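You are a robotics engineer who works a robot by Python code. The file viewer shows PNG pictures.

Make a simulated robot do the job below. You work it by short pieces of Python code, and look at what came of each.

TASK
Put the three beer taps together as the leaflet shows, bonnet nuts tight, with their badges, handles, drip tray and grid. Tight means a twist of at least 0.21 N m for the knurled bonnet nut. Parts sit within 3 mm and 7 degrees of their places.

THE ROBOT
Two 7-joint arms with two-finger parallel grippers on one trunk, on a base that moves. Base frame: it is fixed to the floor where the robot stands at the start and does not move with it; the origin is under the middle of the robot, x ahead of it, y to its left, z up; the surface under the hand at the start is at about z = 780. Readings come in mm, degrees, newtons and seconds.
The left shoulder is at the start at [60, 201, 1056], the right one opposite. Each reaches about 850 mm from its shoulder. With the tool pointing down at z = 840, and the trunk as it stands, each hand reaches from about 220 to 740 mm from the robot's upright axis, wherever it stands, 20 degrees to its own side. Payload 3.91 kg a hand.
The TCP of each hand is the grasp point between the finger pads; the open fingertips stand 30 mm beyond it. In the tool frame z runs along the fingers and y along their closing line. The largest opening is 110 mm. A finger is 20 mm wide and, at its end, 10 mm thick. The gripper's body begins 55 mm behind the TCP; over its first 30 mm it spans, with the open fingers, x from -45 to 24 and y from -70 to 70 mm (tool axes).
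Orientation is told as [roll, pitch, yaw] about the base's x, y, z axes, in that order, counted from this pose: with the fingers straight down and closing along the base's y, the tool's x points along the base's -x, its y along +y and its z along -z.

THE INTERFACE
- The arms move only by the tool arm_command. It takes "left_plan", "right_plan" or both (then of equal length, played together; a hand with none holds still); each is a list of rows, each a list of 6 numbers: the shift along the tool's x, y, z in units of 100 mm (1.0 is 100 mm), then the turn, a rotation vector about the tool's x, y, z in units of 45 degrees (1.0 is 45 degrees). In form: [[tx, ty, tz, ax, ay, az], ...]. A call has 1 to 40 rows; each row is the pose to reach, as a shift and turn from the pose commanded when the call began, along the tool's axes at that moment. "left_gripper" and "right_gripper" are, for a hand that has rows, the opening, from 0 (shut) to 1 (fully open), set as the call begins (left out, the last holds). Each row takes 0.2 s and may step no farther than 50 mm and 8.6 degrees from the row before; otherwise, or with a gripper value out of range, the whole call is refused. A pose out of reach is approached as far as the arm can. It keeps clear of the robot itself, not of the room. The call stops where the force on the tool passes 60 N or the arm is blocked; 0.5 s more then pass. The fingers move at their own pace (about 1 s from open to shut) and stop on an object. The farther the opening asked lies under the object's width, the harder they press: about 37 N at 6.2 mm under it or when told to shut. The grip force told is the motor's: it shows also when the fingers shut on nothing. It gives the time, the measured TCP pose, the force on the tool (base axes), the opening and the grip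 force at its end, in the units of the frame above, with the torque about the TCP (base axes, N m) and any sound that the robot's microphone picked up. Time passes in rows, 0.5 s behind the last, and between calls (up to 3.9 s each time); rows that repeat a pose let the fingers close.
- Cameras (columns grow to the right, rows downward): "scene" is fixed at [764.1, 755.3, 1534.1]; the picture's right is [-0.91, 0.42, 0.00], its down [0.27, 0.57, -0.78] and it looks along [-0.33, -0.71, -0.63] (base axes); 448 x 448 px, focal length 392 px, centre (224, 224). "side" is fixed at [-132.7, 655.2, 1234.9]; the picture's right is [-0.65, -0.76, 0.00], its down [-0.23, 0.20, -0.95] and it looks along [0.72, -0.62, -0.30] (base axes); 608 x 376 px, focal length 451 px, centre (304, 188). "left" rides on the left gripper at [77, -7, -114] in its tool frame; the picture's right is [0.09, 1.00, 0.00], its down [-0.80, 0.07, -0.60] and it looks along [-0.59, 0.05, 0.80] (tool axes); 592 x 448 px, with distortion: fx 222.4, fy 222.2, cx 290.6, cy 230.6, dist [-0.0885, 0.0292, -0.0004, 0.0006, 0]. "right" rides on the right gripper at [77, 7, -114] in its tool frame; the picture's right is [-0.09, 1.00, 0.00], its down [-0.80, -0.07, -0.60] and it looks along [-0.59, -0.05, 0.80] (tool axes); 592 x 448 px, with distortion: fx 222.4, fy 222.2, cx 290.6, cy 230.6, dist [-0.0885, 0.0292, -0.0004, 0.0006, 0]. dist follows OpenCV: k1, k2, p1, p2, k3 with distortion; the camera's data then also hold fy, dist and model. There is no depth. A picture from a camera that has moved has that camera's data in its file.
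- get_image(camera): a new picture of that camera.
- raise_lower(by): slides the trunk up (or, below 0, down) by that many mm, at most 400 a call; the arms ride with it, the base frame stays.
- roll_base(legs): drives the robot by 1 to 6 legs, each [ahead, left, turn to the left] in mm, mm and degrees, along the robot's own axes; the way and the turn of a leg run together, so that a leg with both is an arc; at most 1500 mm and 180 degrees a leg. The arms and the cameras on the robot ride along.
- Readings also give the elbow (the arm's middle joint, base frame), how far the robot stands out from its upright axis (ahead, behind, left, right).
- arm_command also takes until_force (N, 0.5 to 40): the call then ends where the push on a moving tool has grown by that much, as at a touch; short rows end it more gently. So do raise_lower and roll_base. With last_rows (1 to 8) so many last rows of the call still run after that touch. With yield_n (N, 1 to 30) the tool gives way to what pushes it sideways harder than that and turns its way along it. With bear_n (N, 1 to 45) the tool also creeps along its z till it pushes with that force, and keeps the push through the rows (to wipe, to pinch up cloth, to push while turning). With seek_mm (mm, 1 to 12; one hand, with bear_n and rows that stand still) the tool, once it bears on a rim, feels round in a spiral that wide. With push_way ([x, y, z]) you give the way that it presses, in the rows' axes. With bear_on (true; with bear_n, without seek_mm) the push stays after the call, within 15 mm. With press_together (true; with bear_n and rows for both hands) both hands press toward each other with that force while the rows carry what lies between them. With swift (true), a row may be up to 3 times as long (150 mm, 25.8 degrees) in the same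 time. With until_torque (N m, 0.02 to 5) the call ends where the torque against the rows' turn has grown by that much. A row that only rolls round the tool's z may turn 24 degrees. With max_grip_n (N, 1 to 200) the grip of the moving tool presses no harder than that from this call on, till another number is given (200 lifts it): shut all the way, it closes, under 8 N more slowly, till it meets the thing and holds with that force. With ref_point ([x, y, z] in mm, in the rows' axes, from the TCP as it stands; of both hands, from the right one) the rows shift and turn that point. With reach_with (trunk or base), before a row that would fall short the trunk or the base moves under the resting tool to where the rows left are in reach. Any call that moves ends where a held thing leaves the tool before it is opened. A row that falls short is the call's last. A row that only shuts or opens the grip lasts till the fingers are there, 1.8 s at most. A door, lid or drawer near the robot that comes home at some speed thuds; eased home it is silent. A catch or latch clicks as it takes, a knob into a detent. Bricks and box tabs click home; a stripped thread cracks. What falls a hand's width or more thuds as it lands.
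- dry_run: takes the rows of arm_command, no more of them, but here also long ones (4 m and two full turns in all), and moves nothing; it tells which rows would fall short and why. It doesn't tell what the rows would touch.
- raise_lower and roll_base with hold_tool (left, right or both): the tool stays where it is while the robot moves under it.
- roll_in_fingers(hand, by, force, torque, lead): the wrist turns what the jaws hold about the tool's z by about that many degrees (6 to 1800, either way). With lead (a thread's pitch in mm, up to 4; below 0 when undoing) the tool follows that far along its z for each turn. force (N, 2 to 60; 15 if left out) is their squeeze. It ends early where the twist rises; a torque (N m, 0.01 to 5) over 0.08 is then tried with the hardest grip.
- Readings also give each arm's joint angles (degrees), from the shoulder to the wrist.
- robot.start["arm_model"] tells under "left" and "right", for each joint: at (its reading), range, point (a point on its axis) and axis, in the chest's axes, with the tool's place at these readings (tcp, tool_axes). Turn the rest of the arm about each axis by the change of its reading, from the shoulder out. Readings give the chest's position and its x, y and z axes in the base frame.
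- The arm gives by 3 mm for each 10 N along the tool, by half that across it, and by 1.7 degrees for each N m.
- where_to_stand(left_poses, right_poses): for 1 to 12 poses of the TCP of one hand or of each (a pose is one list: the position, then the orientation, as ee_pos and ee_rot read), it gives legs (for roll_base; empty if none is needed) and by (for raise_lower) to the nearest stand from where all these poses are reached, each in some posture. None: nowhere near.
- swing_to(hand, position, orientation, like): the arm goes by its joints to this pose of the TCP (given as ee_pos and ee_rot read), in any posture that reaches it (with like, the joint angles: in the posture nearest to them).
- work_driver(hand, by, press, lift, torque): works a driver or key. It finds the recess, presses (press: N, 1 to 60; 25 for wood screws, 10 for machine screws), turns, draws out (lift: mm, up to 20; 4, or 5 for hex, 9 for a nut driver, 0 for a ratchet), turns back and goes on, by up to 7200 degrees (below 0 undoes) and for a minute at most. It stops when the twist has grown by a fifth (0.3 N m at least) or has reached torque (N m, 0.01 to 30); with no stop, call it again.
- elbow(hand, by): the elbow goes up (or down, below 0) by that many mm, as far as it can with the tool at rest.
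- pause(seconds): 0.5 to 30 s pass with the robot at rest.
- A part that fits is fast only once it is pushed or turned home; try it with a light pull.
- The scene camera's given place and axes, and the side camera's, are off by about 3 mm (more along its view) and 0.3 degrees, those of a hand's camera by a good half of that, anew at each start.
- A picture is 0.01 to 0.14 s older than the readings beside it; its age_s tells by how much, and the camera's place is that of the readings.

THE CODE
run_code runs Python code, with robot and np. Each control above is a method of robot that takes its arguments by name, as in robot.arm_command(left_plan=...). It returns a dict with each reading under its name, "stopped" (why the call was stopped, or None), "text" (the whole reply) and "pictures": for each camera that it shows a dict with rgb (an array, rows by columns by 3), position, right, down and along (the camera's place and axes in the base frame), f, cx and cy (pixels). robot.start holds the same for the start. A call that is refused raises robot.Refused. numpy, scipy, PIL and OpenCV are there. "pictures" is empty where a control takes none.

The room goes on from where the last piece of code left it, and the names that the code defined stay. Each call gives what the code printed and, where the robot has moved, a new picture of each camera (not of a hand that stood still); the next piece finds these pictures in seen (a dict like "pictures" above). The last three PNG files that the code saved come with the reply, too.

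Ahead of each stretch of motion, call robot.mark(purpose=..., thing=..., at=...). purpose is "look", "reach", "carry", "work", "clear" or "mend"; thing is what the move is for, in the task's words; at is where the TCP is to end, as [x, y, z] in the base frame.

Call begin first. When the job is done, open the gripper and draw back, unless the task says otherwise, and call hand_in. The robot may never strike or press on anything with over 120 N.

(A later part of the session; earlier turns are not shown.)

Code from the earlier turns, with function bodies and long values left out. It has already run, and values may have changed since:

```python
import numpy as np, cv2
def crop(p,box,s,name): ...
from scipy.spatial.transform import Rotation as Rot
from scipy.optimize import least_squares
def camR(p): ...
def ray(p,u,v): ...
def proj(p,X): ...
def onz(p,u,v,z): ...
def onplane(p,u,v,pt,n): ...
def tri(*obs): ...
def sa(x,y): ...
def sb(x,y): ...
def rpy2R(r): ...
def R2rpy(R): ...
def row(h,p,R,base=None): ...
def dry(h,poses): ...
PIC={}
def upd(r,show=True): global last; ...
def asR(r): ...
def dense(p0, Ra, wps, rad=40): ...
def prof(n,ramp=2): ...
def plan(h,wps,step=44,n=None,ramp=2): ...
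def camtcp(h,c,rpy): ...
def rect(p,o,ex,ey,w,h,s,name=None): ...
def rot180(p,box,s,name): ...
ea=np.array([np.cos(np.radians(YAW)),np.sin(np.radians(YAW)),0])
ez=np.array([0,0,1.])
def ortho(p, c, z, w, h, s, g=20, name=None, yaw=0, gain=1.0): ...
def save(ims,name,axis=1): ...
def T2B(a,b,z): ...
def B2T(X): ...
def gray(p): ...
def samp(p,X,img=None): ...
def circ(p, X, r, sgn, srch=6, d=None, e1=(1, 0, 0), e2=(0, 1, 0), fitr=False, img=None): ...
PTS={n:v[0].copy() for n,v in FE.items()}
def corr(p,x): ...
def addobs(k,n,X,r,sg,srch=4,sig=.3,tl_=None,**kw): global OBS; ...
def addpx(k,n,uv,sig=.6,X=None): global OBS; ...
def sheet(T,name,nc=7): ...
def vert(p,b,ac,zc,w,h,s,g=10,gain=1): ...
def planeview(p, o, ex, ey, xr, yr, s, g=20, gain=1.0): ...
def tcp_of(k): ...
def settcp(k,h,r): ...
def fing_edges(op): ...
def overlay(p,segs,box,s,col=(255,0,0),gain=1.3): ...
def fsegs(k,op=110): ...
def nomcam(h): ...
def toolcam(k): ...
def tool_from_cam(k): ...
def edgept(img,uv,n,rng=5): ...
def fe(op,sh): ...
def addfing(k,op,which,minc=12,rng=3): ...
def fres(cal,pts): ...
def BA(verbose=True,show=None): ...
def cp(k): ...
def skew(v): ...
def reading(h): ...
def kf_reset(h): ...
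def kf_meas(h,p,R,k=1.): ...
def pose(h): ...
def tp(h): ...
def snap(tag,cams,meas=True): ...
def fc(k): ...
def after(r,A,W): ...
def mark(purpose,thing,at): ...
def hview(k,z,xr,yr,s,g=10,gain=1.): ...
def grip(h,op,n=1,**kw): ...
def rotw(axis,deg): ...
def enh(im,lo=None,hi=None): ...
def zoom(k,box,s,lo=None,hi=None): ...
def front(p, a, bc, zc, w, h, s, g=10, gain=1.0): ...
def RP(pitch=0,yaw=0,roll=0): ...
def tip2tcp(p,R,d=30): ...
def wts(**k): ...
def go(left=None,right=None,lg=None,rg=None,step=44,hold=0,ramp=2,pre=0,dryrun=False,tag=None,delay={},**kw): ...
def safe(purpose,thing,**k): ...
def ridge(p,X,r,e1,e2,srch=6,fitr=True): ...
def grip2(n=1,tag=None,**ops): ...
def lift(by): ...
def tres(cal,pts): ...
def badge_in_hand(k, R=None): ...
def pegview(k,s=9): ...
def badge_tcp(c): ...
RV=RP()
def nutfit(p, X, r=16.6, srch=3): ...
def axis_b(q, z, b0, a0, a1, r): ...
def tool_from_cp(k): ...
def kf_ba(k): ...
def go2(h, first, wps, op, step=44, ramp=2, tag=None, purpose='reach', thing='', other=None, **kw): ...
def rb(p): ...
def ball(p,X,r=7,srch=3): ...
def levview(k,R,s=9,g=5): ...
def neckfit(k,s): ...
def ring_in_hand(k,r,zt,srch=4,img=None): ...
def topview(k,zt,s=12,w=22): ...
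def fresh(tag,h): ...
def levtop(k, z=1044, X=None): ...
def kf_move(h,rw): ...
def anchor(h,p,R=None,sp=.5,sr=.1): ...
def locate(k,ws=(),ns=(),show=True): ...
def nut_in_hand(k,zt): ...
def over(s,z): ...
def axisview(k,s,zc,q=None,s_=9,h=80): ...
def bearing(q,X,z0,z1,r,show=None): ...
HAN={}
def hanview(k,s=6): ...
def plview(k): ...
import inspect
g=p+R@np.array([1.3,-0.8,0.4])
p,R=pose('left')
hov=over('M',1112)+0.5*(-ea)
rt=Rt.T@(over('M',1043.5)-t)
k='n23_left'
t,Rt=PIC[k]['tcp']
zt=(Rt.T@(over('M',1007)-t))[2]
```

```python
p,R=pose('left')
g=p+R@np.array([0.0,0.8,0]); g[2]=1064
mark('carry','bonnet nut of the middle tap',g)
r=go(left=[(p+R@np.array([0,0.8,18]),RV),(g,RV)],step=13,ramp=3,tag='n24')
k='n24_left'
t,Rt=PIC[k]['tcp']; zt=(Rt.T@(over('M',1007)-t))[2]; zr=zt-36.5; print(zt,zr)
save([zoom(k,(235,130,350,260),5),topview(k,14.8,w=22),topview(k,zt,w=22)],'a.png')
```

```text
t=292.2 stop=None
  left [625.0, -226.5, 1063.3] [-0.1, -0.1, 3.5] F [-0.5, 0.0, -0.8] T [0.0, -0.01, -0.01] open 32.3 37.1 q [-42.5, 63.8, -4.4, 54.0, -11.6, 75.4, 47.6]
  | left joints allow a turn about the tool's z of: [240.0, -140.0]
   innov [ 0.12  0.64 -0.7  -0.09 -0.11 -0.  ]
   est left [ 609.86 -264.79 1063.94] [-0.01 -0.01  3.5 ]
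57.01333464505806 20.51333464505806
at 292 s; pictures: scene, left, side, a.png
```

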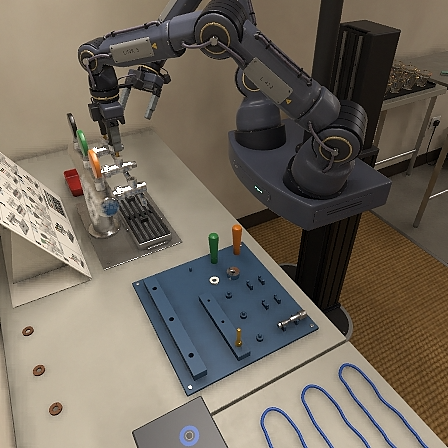

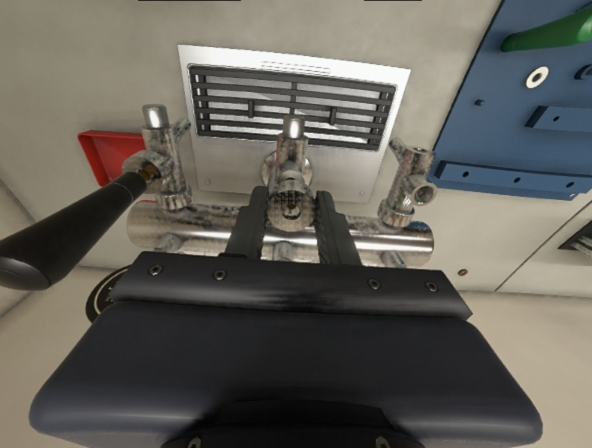

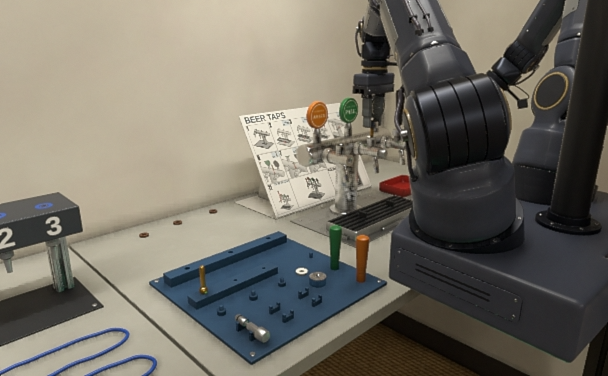

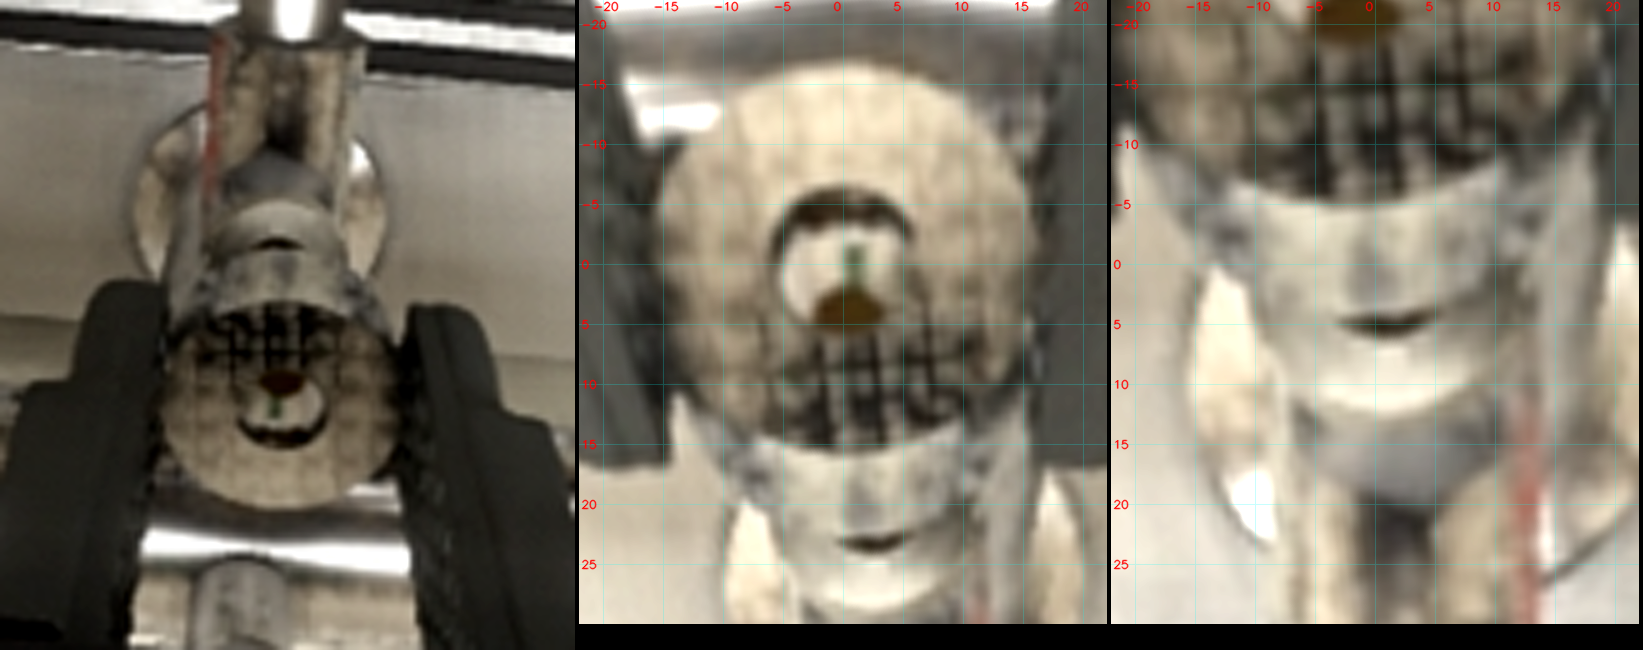

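```python
p,R=pose('left')
g=p+R@np.array([0.3,-0.5,0]); g1=g.copy(); g1[2]=1058; g[2]=1022
mark('carry','bonnet nut of the middle tap',g)
r=go(left=[(g1,RV),(g,RV)],step=5,ramp=2,until_force=5,tag='n25')
k='n25_left'
t,Rt=PIC[k]['tcp']; print(tp('left'))
save([zoom(k,(235,130,350,260),5),topview(k,14.8,w=22)],'a.png')
```

```text
t=294.6 stop=stopped in row 10 (left hand): the force on the tool changed by as much as was asked; the commanded pose now lies on the row's line, as far along as the tool got
  left [623.5, -227.7, 1033.0] [-0.2, 0.0, 3.5] F [-1.2, -0.4, -1.2] T [0.0, -0.01, 0.0] open 32.3 37.4 q [-41.9, 65.8, -4.6, 55.9, -11.7, 71.4, 47.8]
  | left joints allow a turn about the tool's z of: [240.0, -140.0] | stopped in row 10 (left hand): the force on the tool changed by as much as was asked; the commanded pose now lies on the row's line, as far along as the tool got
   est left [ 608.44 -265.34 1033.  ] [-0.2  0.   3.5]
(array([ 609.12, -265.34, 1033.54]), array([-0.15, -0.03,  3.5 ]))
at 295 s; pictures: scene, left, side, a.png
```

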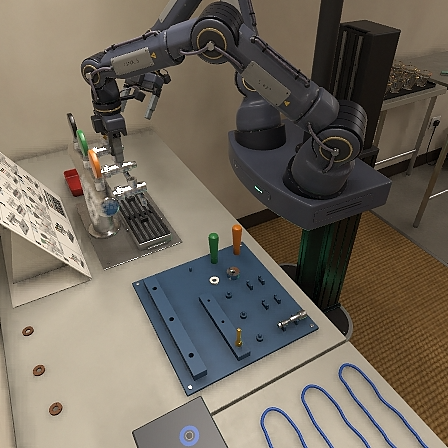

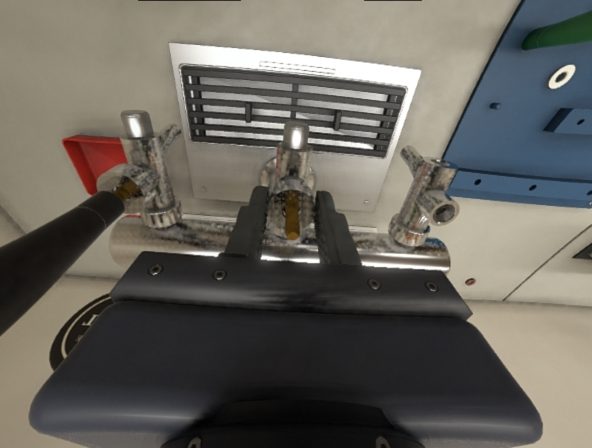

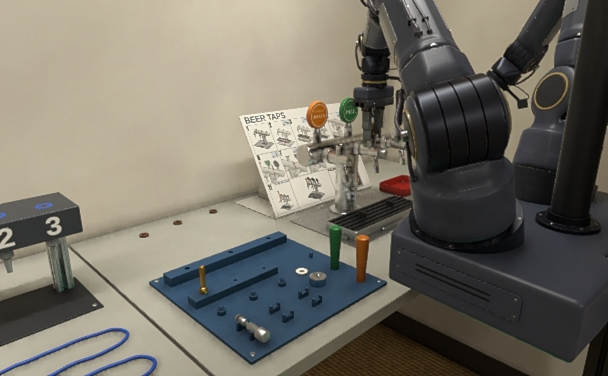

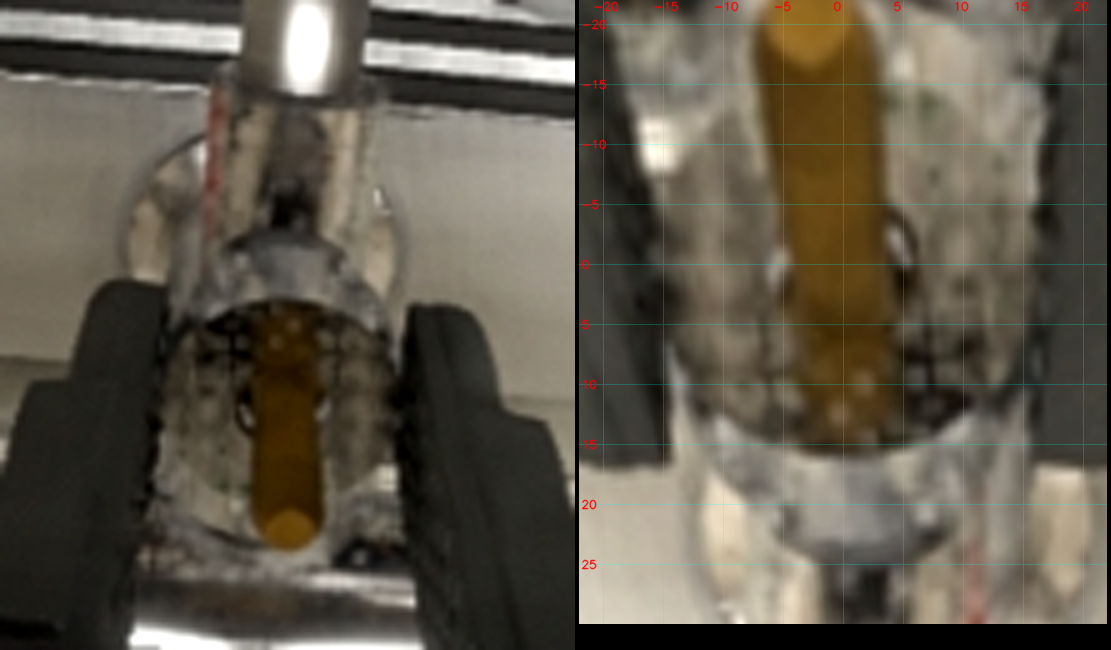

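```python
print([(k,np.round(B2T(PIC[k]['tcp'][0]),1).tolist(),PIC[k].get('op')) for k in PIC if k.endswith('left') and 'tcp' in PIC[k] and B2T(PIC[k]['tcp'][0])[0]>560 and B2T(PIC[k]['tcp'][0])[1]<-200])
```

```text
[('b2_left', [685.8, -265.8, 1116.3], 66.1), ('b2b_left', [685.8, -265.8, 1116.3], 66.1), ('b3_left', [684.6, -267.1, 1082.2], 66.1), ('p10_left', [572.7, -265.4, 994.0], 17.6), ('v7_left', [606.4, -265.9, 1092.7], 7.4), ('v8_left', [605.5, -266.2, 1065.2], 7.4), ('w10_left', [610.7, -266.2, 1104.6], 22.3), ('w11_left', [610.5, -265.6, 1076.6], 22.3), ('w12_left', [609.8, -266.0, 1032.9], 22.3), ('n23_left', [609.8, -265.7, 1112.4], 32.3), ('n24_left', [609.8, -264.7, 1064.0], 32.3), ('n25_left', [609.1, -265.3, 1033.5], 32.3)]
at 295 s; pictures: none, as the robot has not moved
```

```python
print([(k,np.round(B2T(PIC[k]['tcp'][0]),1).tolist(),PIC[k].get('op')) for k in PIC if k.endswith('right') and 'tcp' in PIC[k] and B2T(PIC[k]['tcp'][0])[0]>560 and B2T(PIC[k]['tcp'][0])[1]<-300])
for k in ['w10_left','w11_left','w12_left','n23_left','n24_left','n25_left']:
    print(k,np.round(B2T(neckfit(k,'L')),2),np.round(B2T(PIC[k]['tcp'][0]),2))
ims=[]
for k in ['w12_left','n25_left']:
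    t,Rt=PIC[k]['tcp']; zr=t[2]-1043.5
    ims.append(planeview(toolcam(k),[0,0,zr],[0,-1,0],[1,0,0],(-12,12),(-12,12),24,2,1.5))
    print(k,zr,ring_in_hand(k,3.2,zr,srch=3,img=rb(toolcam(k))))
save(ims,'a.png')
save([zoom('w12_left',(255,105,335,200),8),zoom('n25_left',(255,105,335,200),8)],'b.png')
```

```text
[('g3_right', [570.3, -326.2, 867.1], 7.2), ('g4_right', [571.1, -325.4, 860.9], 7.2), ('g5_right', [573.4, -326.4, 842.0], 7.2), ('b6_right', [685.7, -385.8, 1113.9], 66.2), ('b7_right', [685.8, -385.0, 1077.6], 66.2), ('p5_right', [573.0, -385.8, 993.2], 17.5), ('v3_right', [605.7, -384.6, 1087.9], 7.6), ('v4_right', [605.7, -385.4, 1049.9], 7.6), ('w4_right', [611.5, -387.0, 1107.7], 20.6), ('w4b_right', [611.5, -387.0, 1107.7], None), ('w5_right', [611.3, -385.2, 1078.5], 20.6), ('w6_right', [610.8, -384.3, 1033.0], 20.6), ('n8_right', [609.9, -386.1, 1117.9], 31.6), ('n9_right', [611.1, -385.3, 1030.5], 31.6), ('n10_right', [610.6, -385.9, 1029.2], 48.5), ('h3_right', [610.9, -384.6, 1159.3], 25.1), ('h4_right', [609.0, -382.7, 1130.7], 25.1), ('h5_right', [610.3, -383.6, 1103.7], 25.1)]
w10_left [ 610.22 -145.22 1001.58] [ 610.71 -266.24 1104.58]
w11_left [ 610.83 -145.96 1001.58] [ 610.48 -265.64 1076.57]
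w12_left [ 610.25 -145.42 1001.58] [ 609.76 -265.99 1032.94]
n23_left [ 611.08 -145.74 1001.58] [ 609.84 -265.66 1112.42]
n24_left [ 610.07 -146.16 1001.58] [ 609.79 -264.67 1064.01]
n25_left [ 610.03 -144.89 1001.58] [ 609.12 -265.34 1033.54]
w12_left -10.561855544826358 (array([  1.8 ,   1.44, -10.56]), np.float64(3.0256691898116563), np.float64(6.790952062604156))
n25_left -9.964035543873706 (array([-1.19,  0.8 , -9.96]), np.float64(2.932319460065794), np.float64(9.059713246638148))
at 295 s; pictures: a.png, b.png
```

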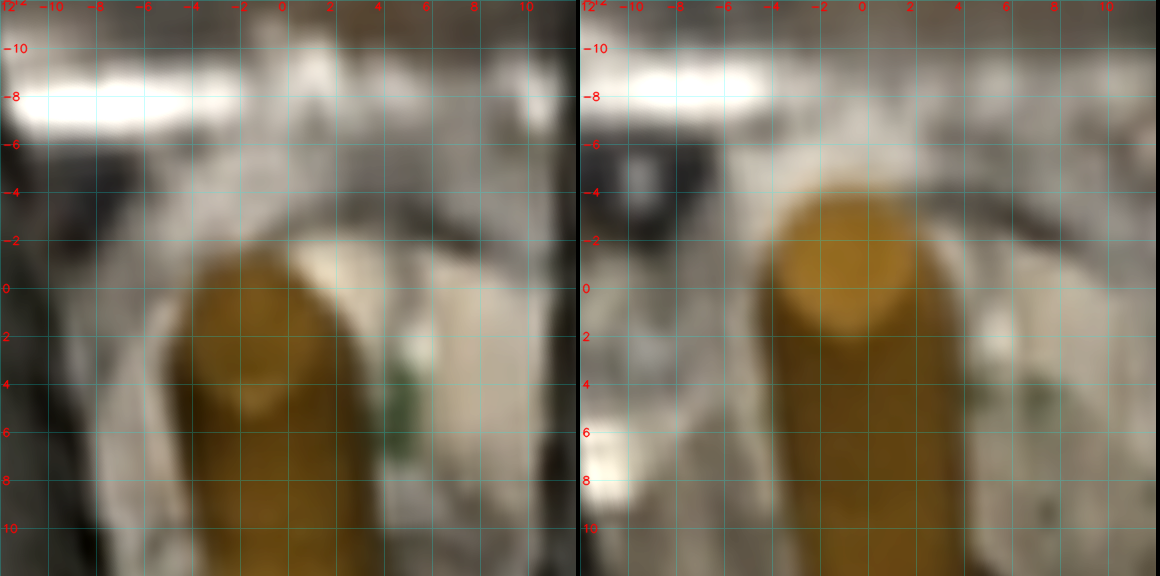

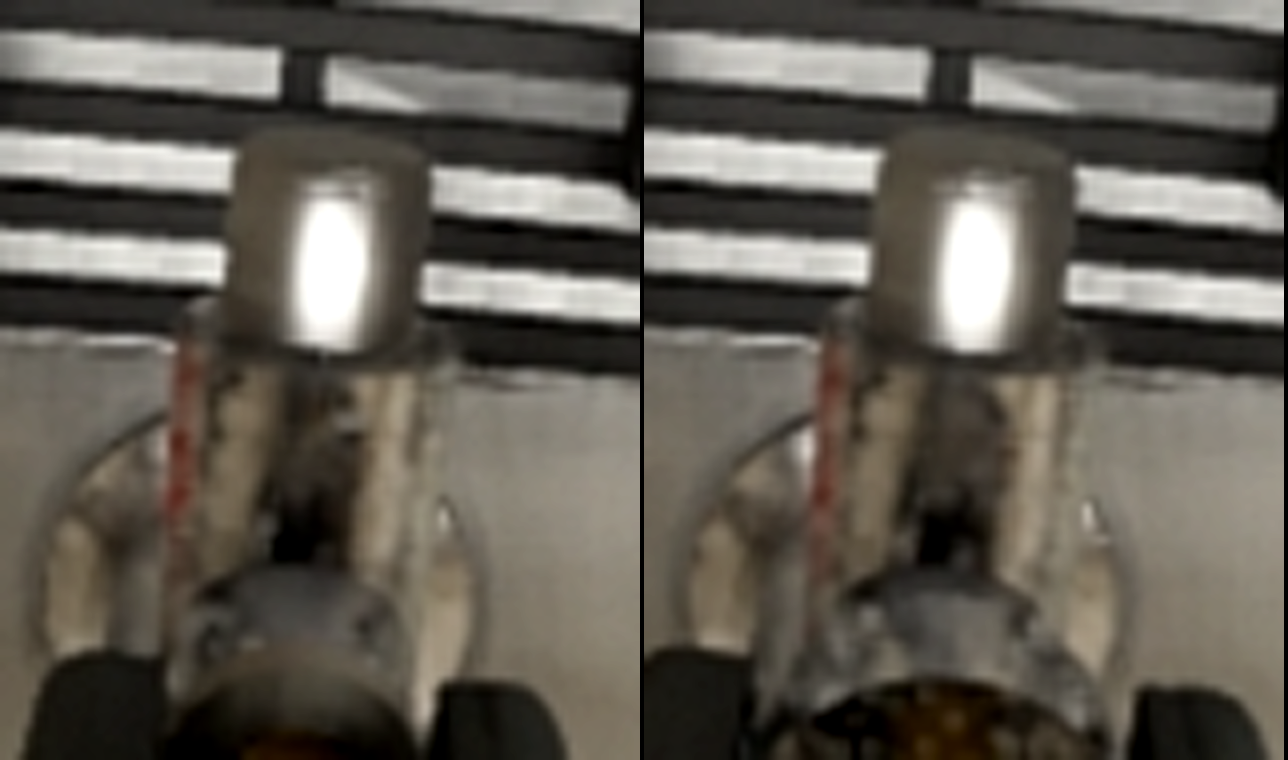

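```python
def relpose(k0,k1,pts,win=15):
    # pts: list of (u,v,z) in picture k0; returns pose of tool in k1 given the pose of k0
    q0=fc(k0); g0=cv2.cvtColor(PIC[k0]['rgb'],cv2.COLOR_RGB2GRAY); g1=cv2.cvtColor(PIC[k1]['rgb'],cv2.COLOR_RGB2GRAY)
    g1=np.clip(g1.astype(float)*g0[:250].mean()/g1[:250].mean(),0,255).astype(np.uint8)
    P0=np.array([p[:2] for p in pts],np.float32)
    P1,st,er=cv2.calcOpticalFlowPyrLK(g0,g1,P0,None,winSize=(win,win),maxLevel=2,criteria=(3,60,1e-3))
    X=np.array([onz(q0,p[:2],p[2]) if False else (lambda d:q0['position']+d*(p[2]-q0['position'][2])/d[2])(np.ravel(ray(q0,np.array(p[:2],float)))) for p in pts])
    t0,R0=PIC[k0]['tcp']; qt=toolcam(k1)
    def res(x):
        R=R0@Rot.from_rotvec(x[3:]*np.pi/180).as_matrix(); t=t0+R0@x[:3]
        return (proj(qt,(X-t)@R)-P1).ravel()
    s=least_squares(res,np.zeros(6),loss='soft_l1',f_scale=.2)
    return s.x,res(s.x).reshape(-1,2),P1-P0
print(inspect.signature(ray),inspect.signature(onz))
pts=[(182,66,812),(408,90,812),(190,140,812),(386,152,812),(250,108,812),(338,120,812),(170,43,787),(421,70,787),(203,189,787),(562,76,793),(494,105,795),(497,187,808),(541,196,808),(470,282,780),(66,140,800),
     (285,123,975),(307,125,975),(123,113,975),(147,114,975),(445,210,1001),(437,163,975),(408,150,945),(177,130,945),(284,149,975),(150,222,985),(400,240,985)]
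x,rs,fl=relpose('w12_left','n25_left',pts)
print(np.round(x,2)); print(np.round(np.c_[np.array(pts),fl,rs],2))
```

```text
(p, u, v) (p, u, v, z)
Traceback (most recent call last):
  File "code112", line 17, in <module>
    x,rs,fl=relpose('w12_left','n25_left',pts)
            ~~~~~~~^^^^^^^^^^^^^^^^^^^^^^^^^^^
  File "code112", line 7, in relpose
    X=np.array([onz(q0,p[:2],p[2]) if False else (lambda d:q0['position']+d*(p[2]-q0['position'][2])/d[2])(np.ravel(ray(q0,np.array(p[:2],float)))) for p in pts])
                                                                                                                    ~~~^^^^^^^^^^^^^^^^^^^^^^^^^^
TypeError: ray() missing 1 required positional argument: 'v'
at 295 s; pictures: none, as the robot has not moved
```

```python
def relpose(k0,k1,pts,win=15):
    q0=fc(k0); g0=cv2.cvtColor(PIC[k0]['rgb'],cv2.COLOR_RGB2GRAY); g1=cv2.cvtColor(PIC[k1]['rgb'],cv2.COLOR_RGB2GRAY)
    g1=np.clip(g1.astype(float)*g0[:250].mean()/g1[:250].mean(),0,255).astype(np.uint8)
    P0=np.array([p[:2] for p in pts],np.float32)
    P1,st,er=cv2.calcOpticalFlowPyrLK(g0,g1,P0,None,winSize=(win,win),maxLevel=2,criteria=(3,60,1e-3))
    X=np.array([onz(q0,*p) for p in pts])
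    t0,R0=PIC[k0]['tcp']; qt=toolcam(k1)
    def res(x):
        R=R0@Rot.from_rotvec(x[3:]*np.pi/180).as_matrix(); t=t0+R0@x[:3]
        return (proj(qt,(X-t)@R)-P1).ravel()
    s=least_squares(res,np.zeros(6),loss='soft_l1',f_scale=.2)
    return s.x,res(s.x).reshape(-1,2),P1-P0
x,rs,fl=relpose('w12_left','n25_left',pts)
print(np.round(x,2)); print(np.round(np.c_[np.array(pts),fl,rs],2))
```

```text
[ 0.26  0.13 -0.32  0.18 -0.04 -0.05]
[[ 182.     66.    812.      0.85    0.02   -0.12    0.01]
 [ 408.     90.    812.      0.41    0.33    0.03   -0.05]
 [ 190.    140.    812.      0.63   -0.25   -0.06    0.12]
 [ 386.    152.    812.      0.33    0.18   -0.      0.05]
 [ 250.    108.    812.      0.44   -0.02    0.05    0.06]
 [ 338.    120.    812.      0.38    0.08   -0.      0.08]
 [ 170.     43.    787.      0.69    0.02    0.14    0.04]
 [ 421.     70.    787.      0.35    0.27    0.18    0.02]
 [ 203.    189.    787.      0.43   -0.19    0.02   -0.02]
 [ 562.     76.    793.      0.88    0.45    0.09   -0.06]
 [ 494.    105.    795.      0.54    0.44    0.06   -0.06]
 [ 497.    187.    808.      4.81    0.85   -4.36   -0.4 ]
 [ 541.    196.    808.      0.97    0.46   -0.37    0.09]
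 [ 470.    282.    780.      0.21    0.38    0.04    0.05]
 [  66.    140.    800.      1.     -0.39    0.08    0.05]
 [ 285.    123.    975.      0.24    0.04   -0.12    0.2 ]
 [ 307.    125.    975.     -0.01    0.09    0.07    0.17]
 [ 123.    113.    975.      0.82    0.09   -0.06   -0.07]
 [ 147.    114.    975.      0.61    0.15    0.04   -0.1 ]
 [ 445.    210.   1001.     -0.31    0.53    0.1    -0.13]
 [ 437.    163.    975.      0.08    0.47   -0.14   -0.05]
 [ 408.    150.    945.      0.01    0.11    0.05    0.24]
 [ 177.    130.    945.      0.95    0.87   -0.43   -0.88]
 [ 284.    149.    975.      0.05    0.2     0.05   -0.04]
 [ 150.    222.    985.      0.34   -0.37    0.09    0.02]
 [ 400.    240.    985.     -0.14    0.24   -0.01    0.  ]]
at 295 s; pictures: none, as the robot has not moved
```

```python
p,R=pose('left')
mark('work','bonnet nut of the middle tap',p-ez*3)
r=upd(robot.arm_command(left_plan=[[0.]*6]*2,bear_n=6,seek_mm=2),show=['left'])
kf_reset('left'); snap('n26',['left'])
print(tp('left'))
x,rs,fl=relpose('w12_left','n26_left',pts); print(np.round(x,2))
save([zoom('n25_left',(235,130,350,260),5),zoom('n26_left',(235,130,350,260),5)],'a.png')
```

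```text
t=299.6 stop=stopped in row 2 (left hand): it sank and bears again, or is held from two sides; the commanded pose is now the measured one
  left [624.0, -228.7, 1030.9] [-0.4, -0.6, 4.1] F [2.7, -0.9, -1.2] T [-0.02, -0.06, -0.03] open 32.3 36.8 q [-42.2, 65.4, -4.9, 57.2, -11.7, 70.0, 48.6]
  | left joints allow a turn about the tool's z of: [240.0, -150.0] | the left tool went since the first touch: [-0.9, 0.1, 0.2] | stopped in row 2 (left hand): it sank and bears again, or is held from two sides; the commanded pose is now the measured one
(array([ 608.79, -266.42, 1031.45]), array([-0.37, -0.64,  4.06]))
[ 1.11  0.44  0.96  0.48 -0.65 -0.64]
at 300 s; pictures: scene, side, a.png
```

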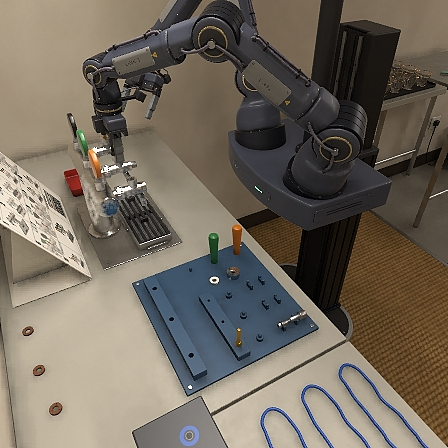

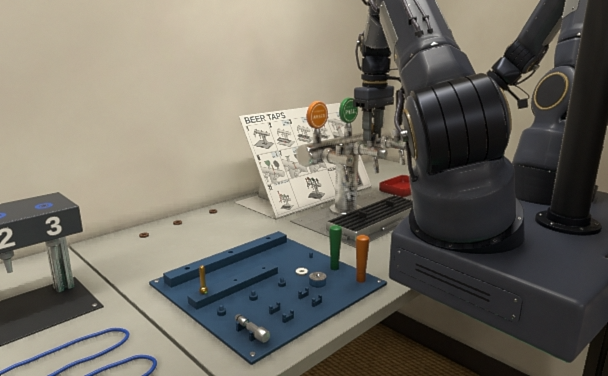

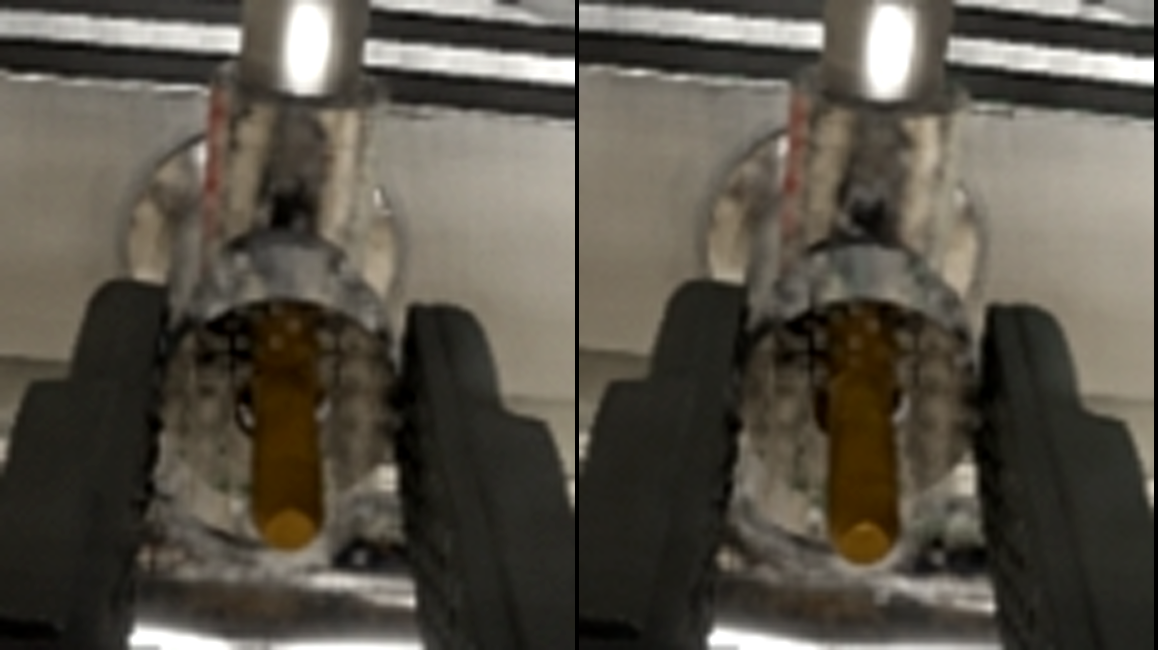

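```python
p,R=pose('left')
t0,R0=PIC['w12_left']['tcp']
x_=x.copy(); Rn=R0@Rot.from_rotvec(x_[3:]*np.pi/180).as_matrix(); tn=t0+R0@x_[:3]
anchor('left',tn,Rn,.3,.1); print(tp('left'))
g=t0+R0@np.array([0.3,0,0]); g[2]=tn[2]-0.4
mark('work','bonnet nut of the middle tap',g-ez*5)
r=go(left=[(g,RV)],step=5,ramp=1)
r=upd(robot.roll_in_fingers(hand='left',by=1440,force=15,torque=0.3,lead=1.5),show=['left'])
kf_reset('left'); snap('n27',['left','side','scene'])
print(tp('left'))
```

```text
(array([ 608.64, -265.55, 1031.98]), array([-0.44, -0.67,  0.64]))
t=300.2 stop=None
  left [625.1, -228.0, 1030.3] [0.0, -0.2, 3.6] F [0.5, -0.1, -0.7] T [0.01, -0.01, 0.0] open 32.3 37.1 q [-42.1, 66.0, -4.7, 56.0, -11.7, 71.3, 48.0]
  | left joints allow a turn about the tool's z of: [240.0, -140.0]
  !! off plan left [ 0.54  0.29 -1.28]
   est left [ 610.01 -265.74 1030.3 ] [ 0.  -0.2  3.6]
t=363.9 stop=None
  left [626.3, -228.4, 1027.7] [-0.2, -0.7, 142.6] F [-0.9, 0.3, -0.1] T [-0.02, -0.02, -0.03] open 50.2 0.1 q [-27.7, 69.7, 27.9, 54.9, -41.9, 78.6, -159.8]
  | fingers rolled: 1120.0 | strokes: 7
(array([ 611.09, -266.44, 1027.73]), array([ -0.18,  -0.75, 140.85]))
at 364 s; pictures: scene, left, side
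```

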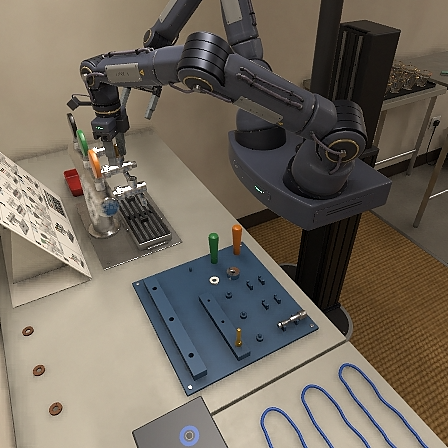

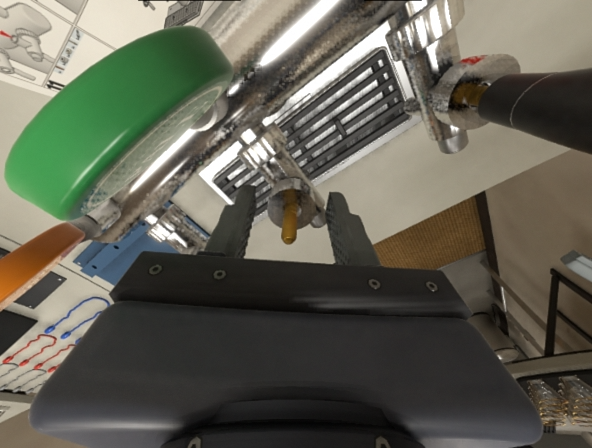

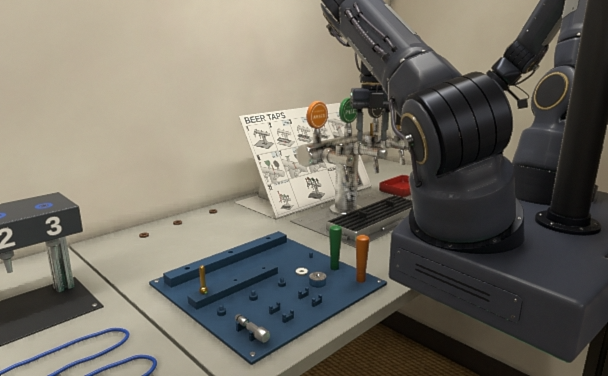

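```python
print(r['text'])
k='n27_left'
t,Rt=PIC[k]['tcp']
save([zoom(k,(235,130,350,260),5),topview(k,t[2]-1011,w=22),topview(k,t[2]-1043.5,w=12,s=16)],'a.png')
print(t[2]); print(ring_in_hand(k,3.0,t[2]-1043.5,srch=3,img=rb(toolcam(k))))
```

```text
time_s: 363.9
left_ee_pos: [626.3, -228.4, 1027.7]
left_ee_rot: [-0.2, -0.7, 142.6]
left_contact_force: [-0.9, 0.3, -0.1]
left_mean force: [-0.45, 0.1, 0.39]
left_wrist_torque: [-0.02, -0.02, -0.03]
left_opening: 50.2
left_grasp_force: 0.1
left_joint angles: [-27.7, 69.7, 27.9, 54.9, -41.9, 78.6, -159.8]
left_elbow: [462.7, 29.3, 1301.0]
right_ee_pos: [506.6, -443.2, 1049.3]
right_ee_rot: [-0.3, -39.7, 33.4]
right_contact_force: [-0.5, 0.0, -0.5]
right_mean force: [-0.09, -0.17, 0.12]
right_wrist_torque: [-0.02, -0.01, -0.01]
right_opening: 100.2
right_grasp_force: 0.0
right_joint angles: [23.4, 7.2, -21.2, 120.2, 45.4, 40.0, -115.3]
right_elbow: [221.3, -404.9, 1444.6]
trunk travel left (down, up): [-581.0, 9.0]
robot x, y, heading: [122.6, -72.6, 0.3]
stands out: [596.0, 287.0, 294.0, 488.0]
chest position: [123.0, -76.4, 1136.0]
chest axes: [[1.0, 0.0038, -0.0018], [-0.0038, 1.0, 0.0014], [0.0018, -0.0013, 1.0]]
fingers rolled: 1120.0
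strokes: 7
1027.734060362995
(array([  1.88,  -1.73, -15.77]), np.float64(3.6214860842284122), np.float64(7.067675176660053))
at 364 s; pictures: a.png
```

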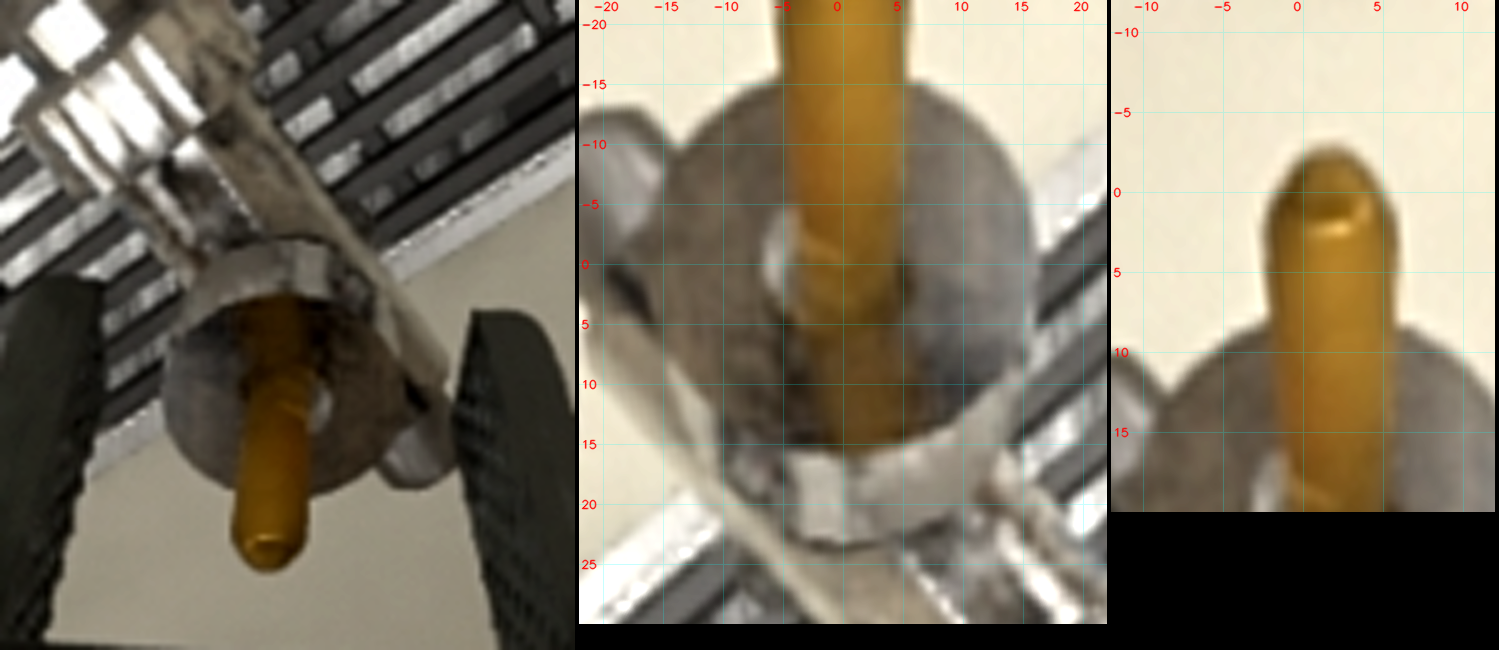

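```python
p,R=pose('left')
mark('work','bonnet nut of the middle tap',p-ez*1)
r=upd(robot.roll_in_fingers(hand='left',by=720,force=15,torque=0.3,lead=1.5),show=['left'])
kf_reset('left'); snap('n28',['left','side','scene'])
print(tp('left'))
k='n28_left'
t,Rt=PIC[k]['tcp']
save([zoom(k,(235,130,350,260),5),topview(k,t[2]-1011,w=22)],'a.png')
```

```text
t=411.2 stop=the twist at the wrist rose to the torque asked for
  left [626.2, -228.5, 1028.1] [0.0, 1.2, -59.8] F [0.6, 0.8, 0.1] T [0.0, -0.03, -0.01] open 49.9 0.1 q [-40.0, 67.2, -0.4, 54.3, -16.0, 73.3, -13.5]
  | fingers rolled: 379.0 | strokes: 5 | stopped: the twist at the wrist rose to the torque asked for
(array([ 610.62, -266.16, 1028.02]), array([ -0.07,   1.16, -61.54]))
at 411 s; pictures: scene, left, side, a.png
```

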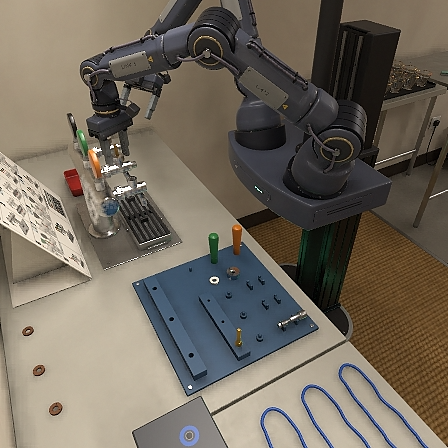

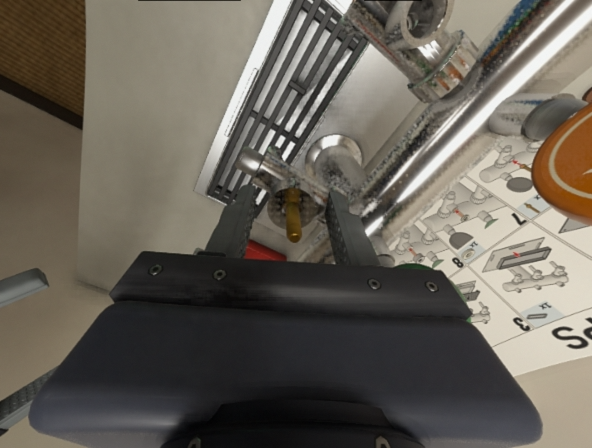

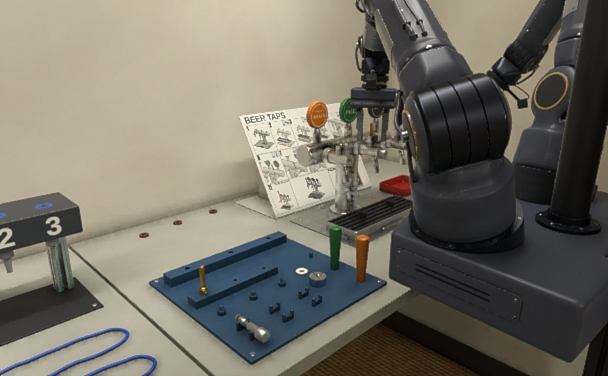

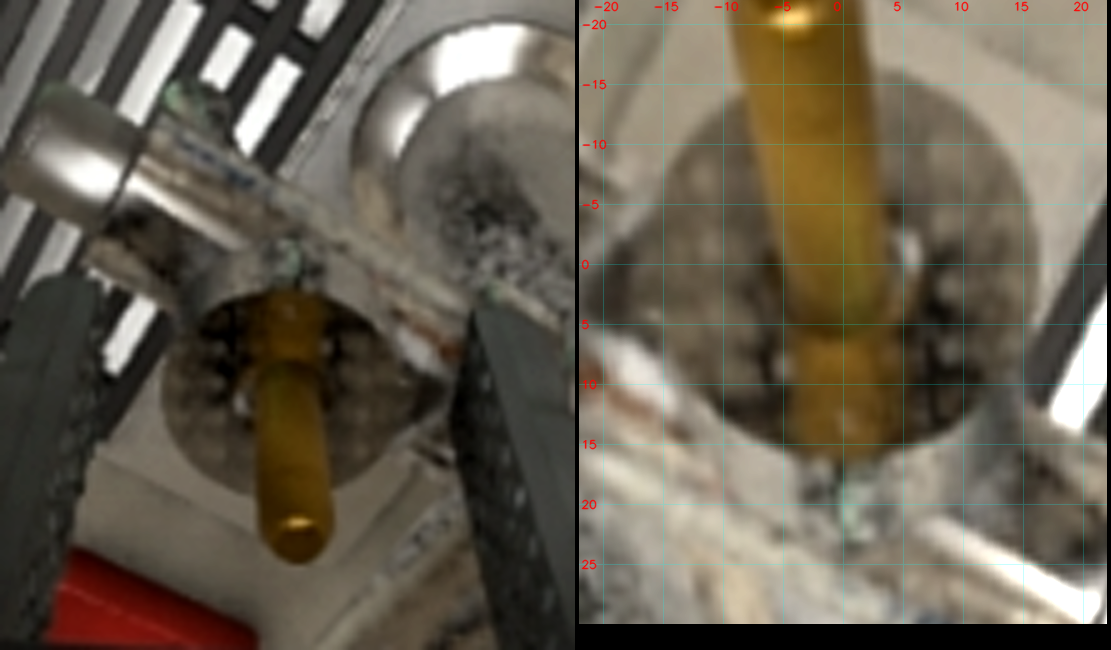

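```python
p,R=pose('left')
print(HAN)
hg=T2B(470.3,24.6,927)
r=safe('reach','green handle',left=[(p+ez*56,RP(0,-58)),(T2B(565,-185,1090),RP(0,-30)),(T2B(485,-15,1005),RV),(hg+ez*28,RV),(hg,RV)],lg=48,step=38,ramp=3,tag='h10')
k='h10_left'
t,Rt=PIC[k]['tcp']; zt=t[2]-880
save([zoom(k,(235,130,350,260),5),topview(k,zt,w=22),hanview(k,4)],'a.png')
```

```text
{'K': array([537.61,  57.66,   0.  ]), 'G': array([467.95,  53.25,   0.  ]), 'O': array([398.58,  49.22,   0.  ])}
17 rows: every row is in reach
t=415.0 stop=None
  left [476.9, 58.8, 923.4] [-0.3, 0.1, 2.0] F [0.2, 0.8, -1.6] T [-0.02, 0.02, 0.0] open 48.1 0.0 q [-29.9, 39.8, -21.5, 125.0, -14.8, 22.2, 28.3]
  | left joints allow a turn about the tool's z of: [250.0, -220.0]
  !! off plan left [ 8.98  5.53 -3.6 ]
   est left [479.6   29.58 923.4 ] [-0.3  0.1  2. ]
at 415 s; pictures: scene, left, side, a.png
```

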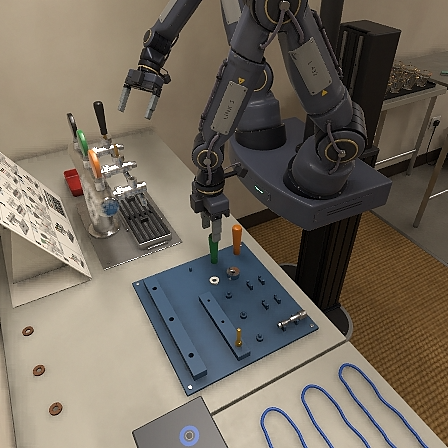

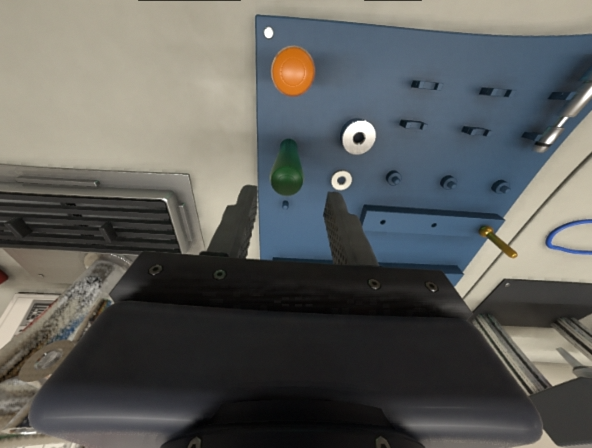

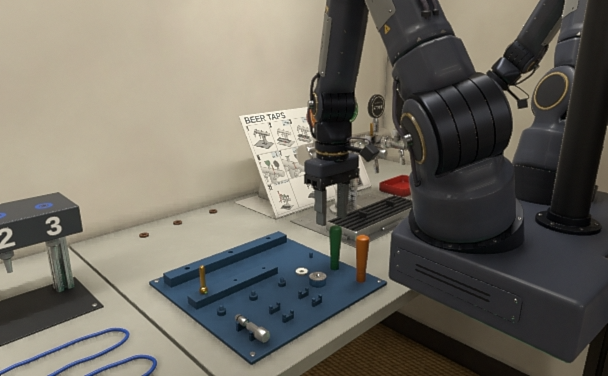

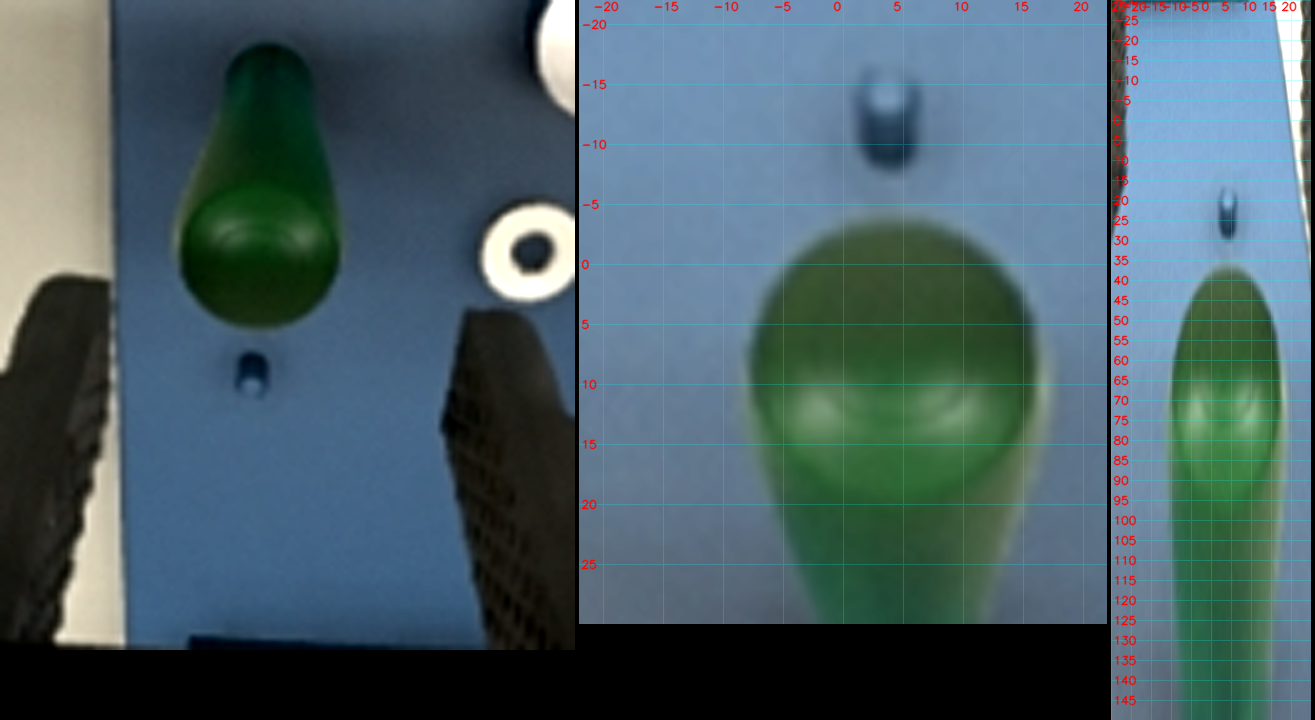

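```python
r=robot.get_image(camera='left'); print(r['text'])
PIC['h11_left']=r['pictures']['left']
k='h11_left'
t,Rt=tool_from_cam(k); print(B2T(t),R2rpy(Rt))
t,Rt=tool_from_cam('h10_left'); print(B2T(t),R2rpy(Rt))
```

```text
taken
[477.73  27.31 924.46] [-0.49 -0.1  -1.51]
[477.73  27.31 924.46] [-0.49 -0.1  -1.51]
at 415 s; pictures: none, as the robot has not moved
```

```python
import types,dis
G=globals(); used={}
def names(co):
    s={i.argval for i in dis.get_instructions(co) if i.opname in('LOAD_GLOBAL','LOAD_NAME')}
    for c in co.co_consts:
        if isinstance(c,types.CodeType): s|=names(c)
    return s
for n_,o in list(G.items()):
    if isinstance(o,types.FunctionType) and o.__globals__ is G:
        for u in names(o.__code__):
            if u in G and not callable(G[u]) and not isinstance(G[u],types.ModuleType): used.setdefault(u,[]).append(n_)
for u,v in used.items(): print(u,v)
```

```text
S ['sa', 'sb']
R0 ['rpy2R', 'R2rpy']
cmd ['row']
robot ['dry', 'go', 'snap', 'mark', 'grip', 'wts', 'grip2', 'lift', 'go2', 'fresh']
last ['upd', 'snap', 'reading', 'after', 'lift']
KF ['pose', 'kf_reset', 'kf_meas', 'kf_move', 'after', 'lift', 'kf_ba', 'anchor']
PIC ['snap', 'cp', 'BA', 'tcp_of', 'settcp', 'fsegs', 'toolcam', 'tool_from_cam', 'fc', 'hview', 'zoom', 'kf_ba', 'fresh', 'f', 'relpose']
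CAMT ['camtcp']
ez ['ortho', 'T2B', 'vert', 'hview', 'front', 'RP', 'lift', 'badge_in_hand', 'pegview', 'levview', 'over', 'axisview', 'bearing']
eb ['T2B', 'B2T', 'front', 'badge_in_hand', 'pegview', 'ball', 'levview', 'plview']
ea ['T2B', 'B2T', 'vert', 'badge_in_hand', 'ball', 'plview']
CAL ['cp', 'BA', 'toolcam', 'tool_from_cp', 'f']
PE ['cp', 'BA', 'f']
EXTRA ['BA']
PTS ['BA', 'addobs', 'addpx', 'locate']
OBS ['BA', 'addobs', 'addpx']
P0 ['nomcam']
NOM ['toolcam', 'tool_from_cam', 'fres', 'tool_from_cp']
SH ['addfing']
FOBS ['addfing', 'fres']
SCR ['fres']
SP ['kf_reset', 'kf_meas']
SR ['kf_reset', 'kf_meas']
YAW ['RP']
RB ['badge_tcp', 'badge_in_hand', 'pegview']
NECK ['neckfit', 'over', 'axisview']
Rhold ['plview']
at 415 s; pictures: none, as the robot has not moved
```

```python
R0=np.diag([-1.,1,-1])
print(R2rpy(RV), np.abs(RP(0,0)-RV).max())
kf_reset('left'); snap('h12',['left']); k='h12_left'; print(tp('left'))
addobs(k,'s2',PTS['s2'],4,1)
t,R=locate(k,['w3'],['n3'])
anchor('left',t,R,.5,.15); PIC[k]['tcp']=pose('left')
q=toolcam(k); img=q['rgb'].astype(float); gi=img[...,1]-img[...,2]
zt=t[2]-877
for z_ in (zt-3,zt,zt+3):
    c,rr,sc=ring_in_hand(k,12.3,z_,srch=10,img=gi); print(c,rr,B2T(t+R@c))
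save([planeview(toolcam(k),[0,0,zt],[0,-1,0],[1,0,0],(-20,25),(-15,35),12,5,1.5),front(cp(k),470.3,(0,50),(780,890),6) if False else zoom(k,(250,125,330,205),7)],'a.png')
```

```text
[0.  0.  3.5] 0.0
(array([478.67,  28.44, 923.93]), array([-0.39,  0.05,  1.96]))
h12_left s2(-0.0,0.1) w3(0.2,-0.2) n3(0.2,0.1) [ 0.92  0.27  0.18  0.06 -0.16 -0.02]
true [478.08  28.65 924.54] [-0.33 -0.05  2.  ] cmd est [478.67  28.44 923.93] [-0.39  0.05  1.96]
[ 8.77 -4.36 44.54] 12.515274659566757 [469.24  24.27 880.02]
[ 7.45 -4.32 47.54] 12.762871489330585 [470.56  24.25 877.02]
[ 6.13 -4.29 50.54] 13.014695369462348 [471.88  24.23 874.02]
at 415 s; pictures: a.png
```

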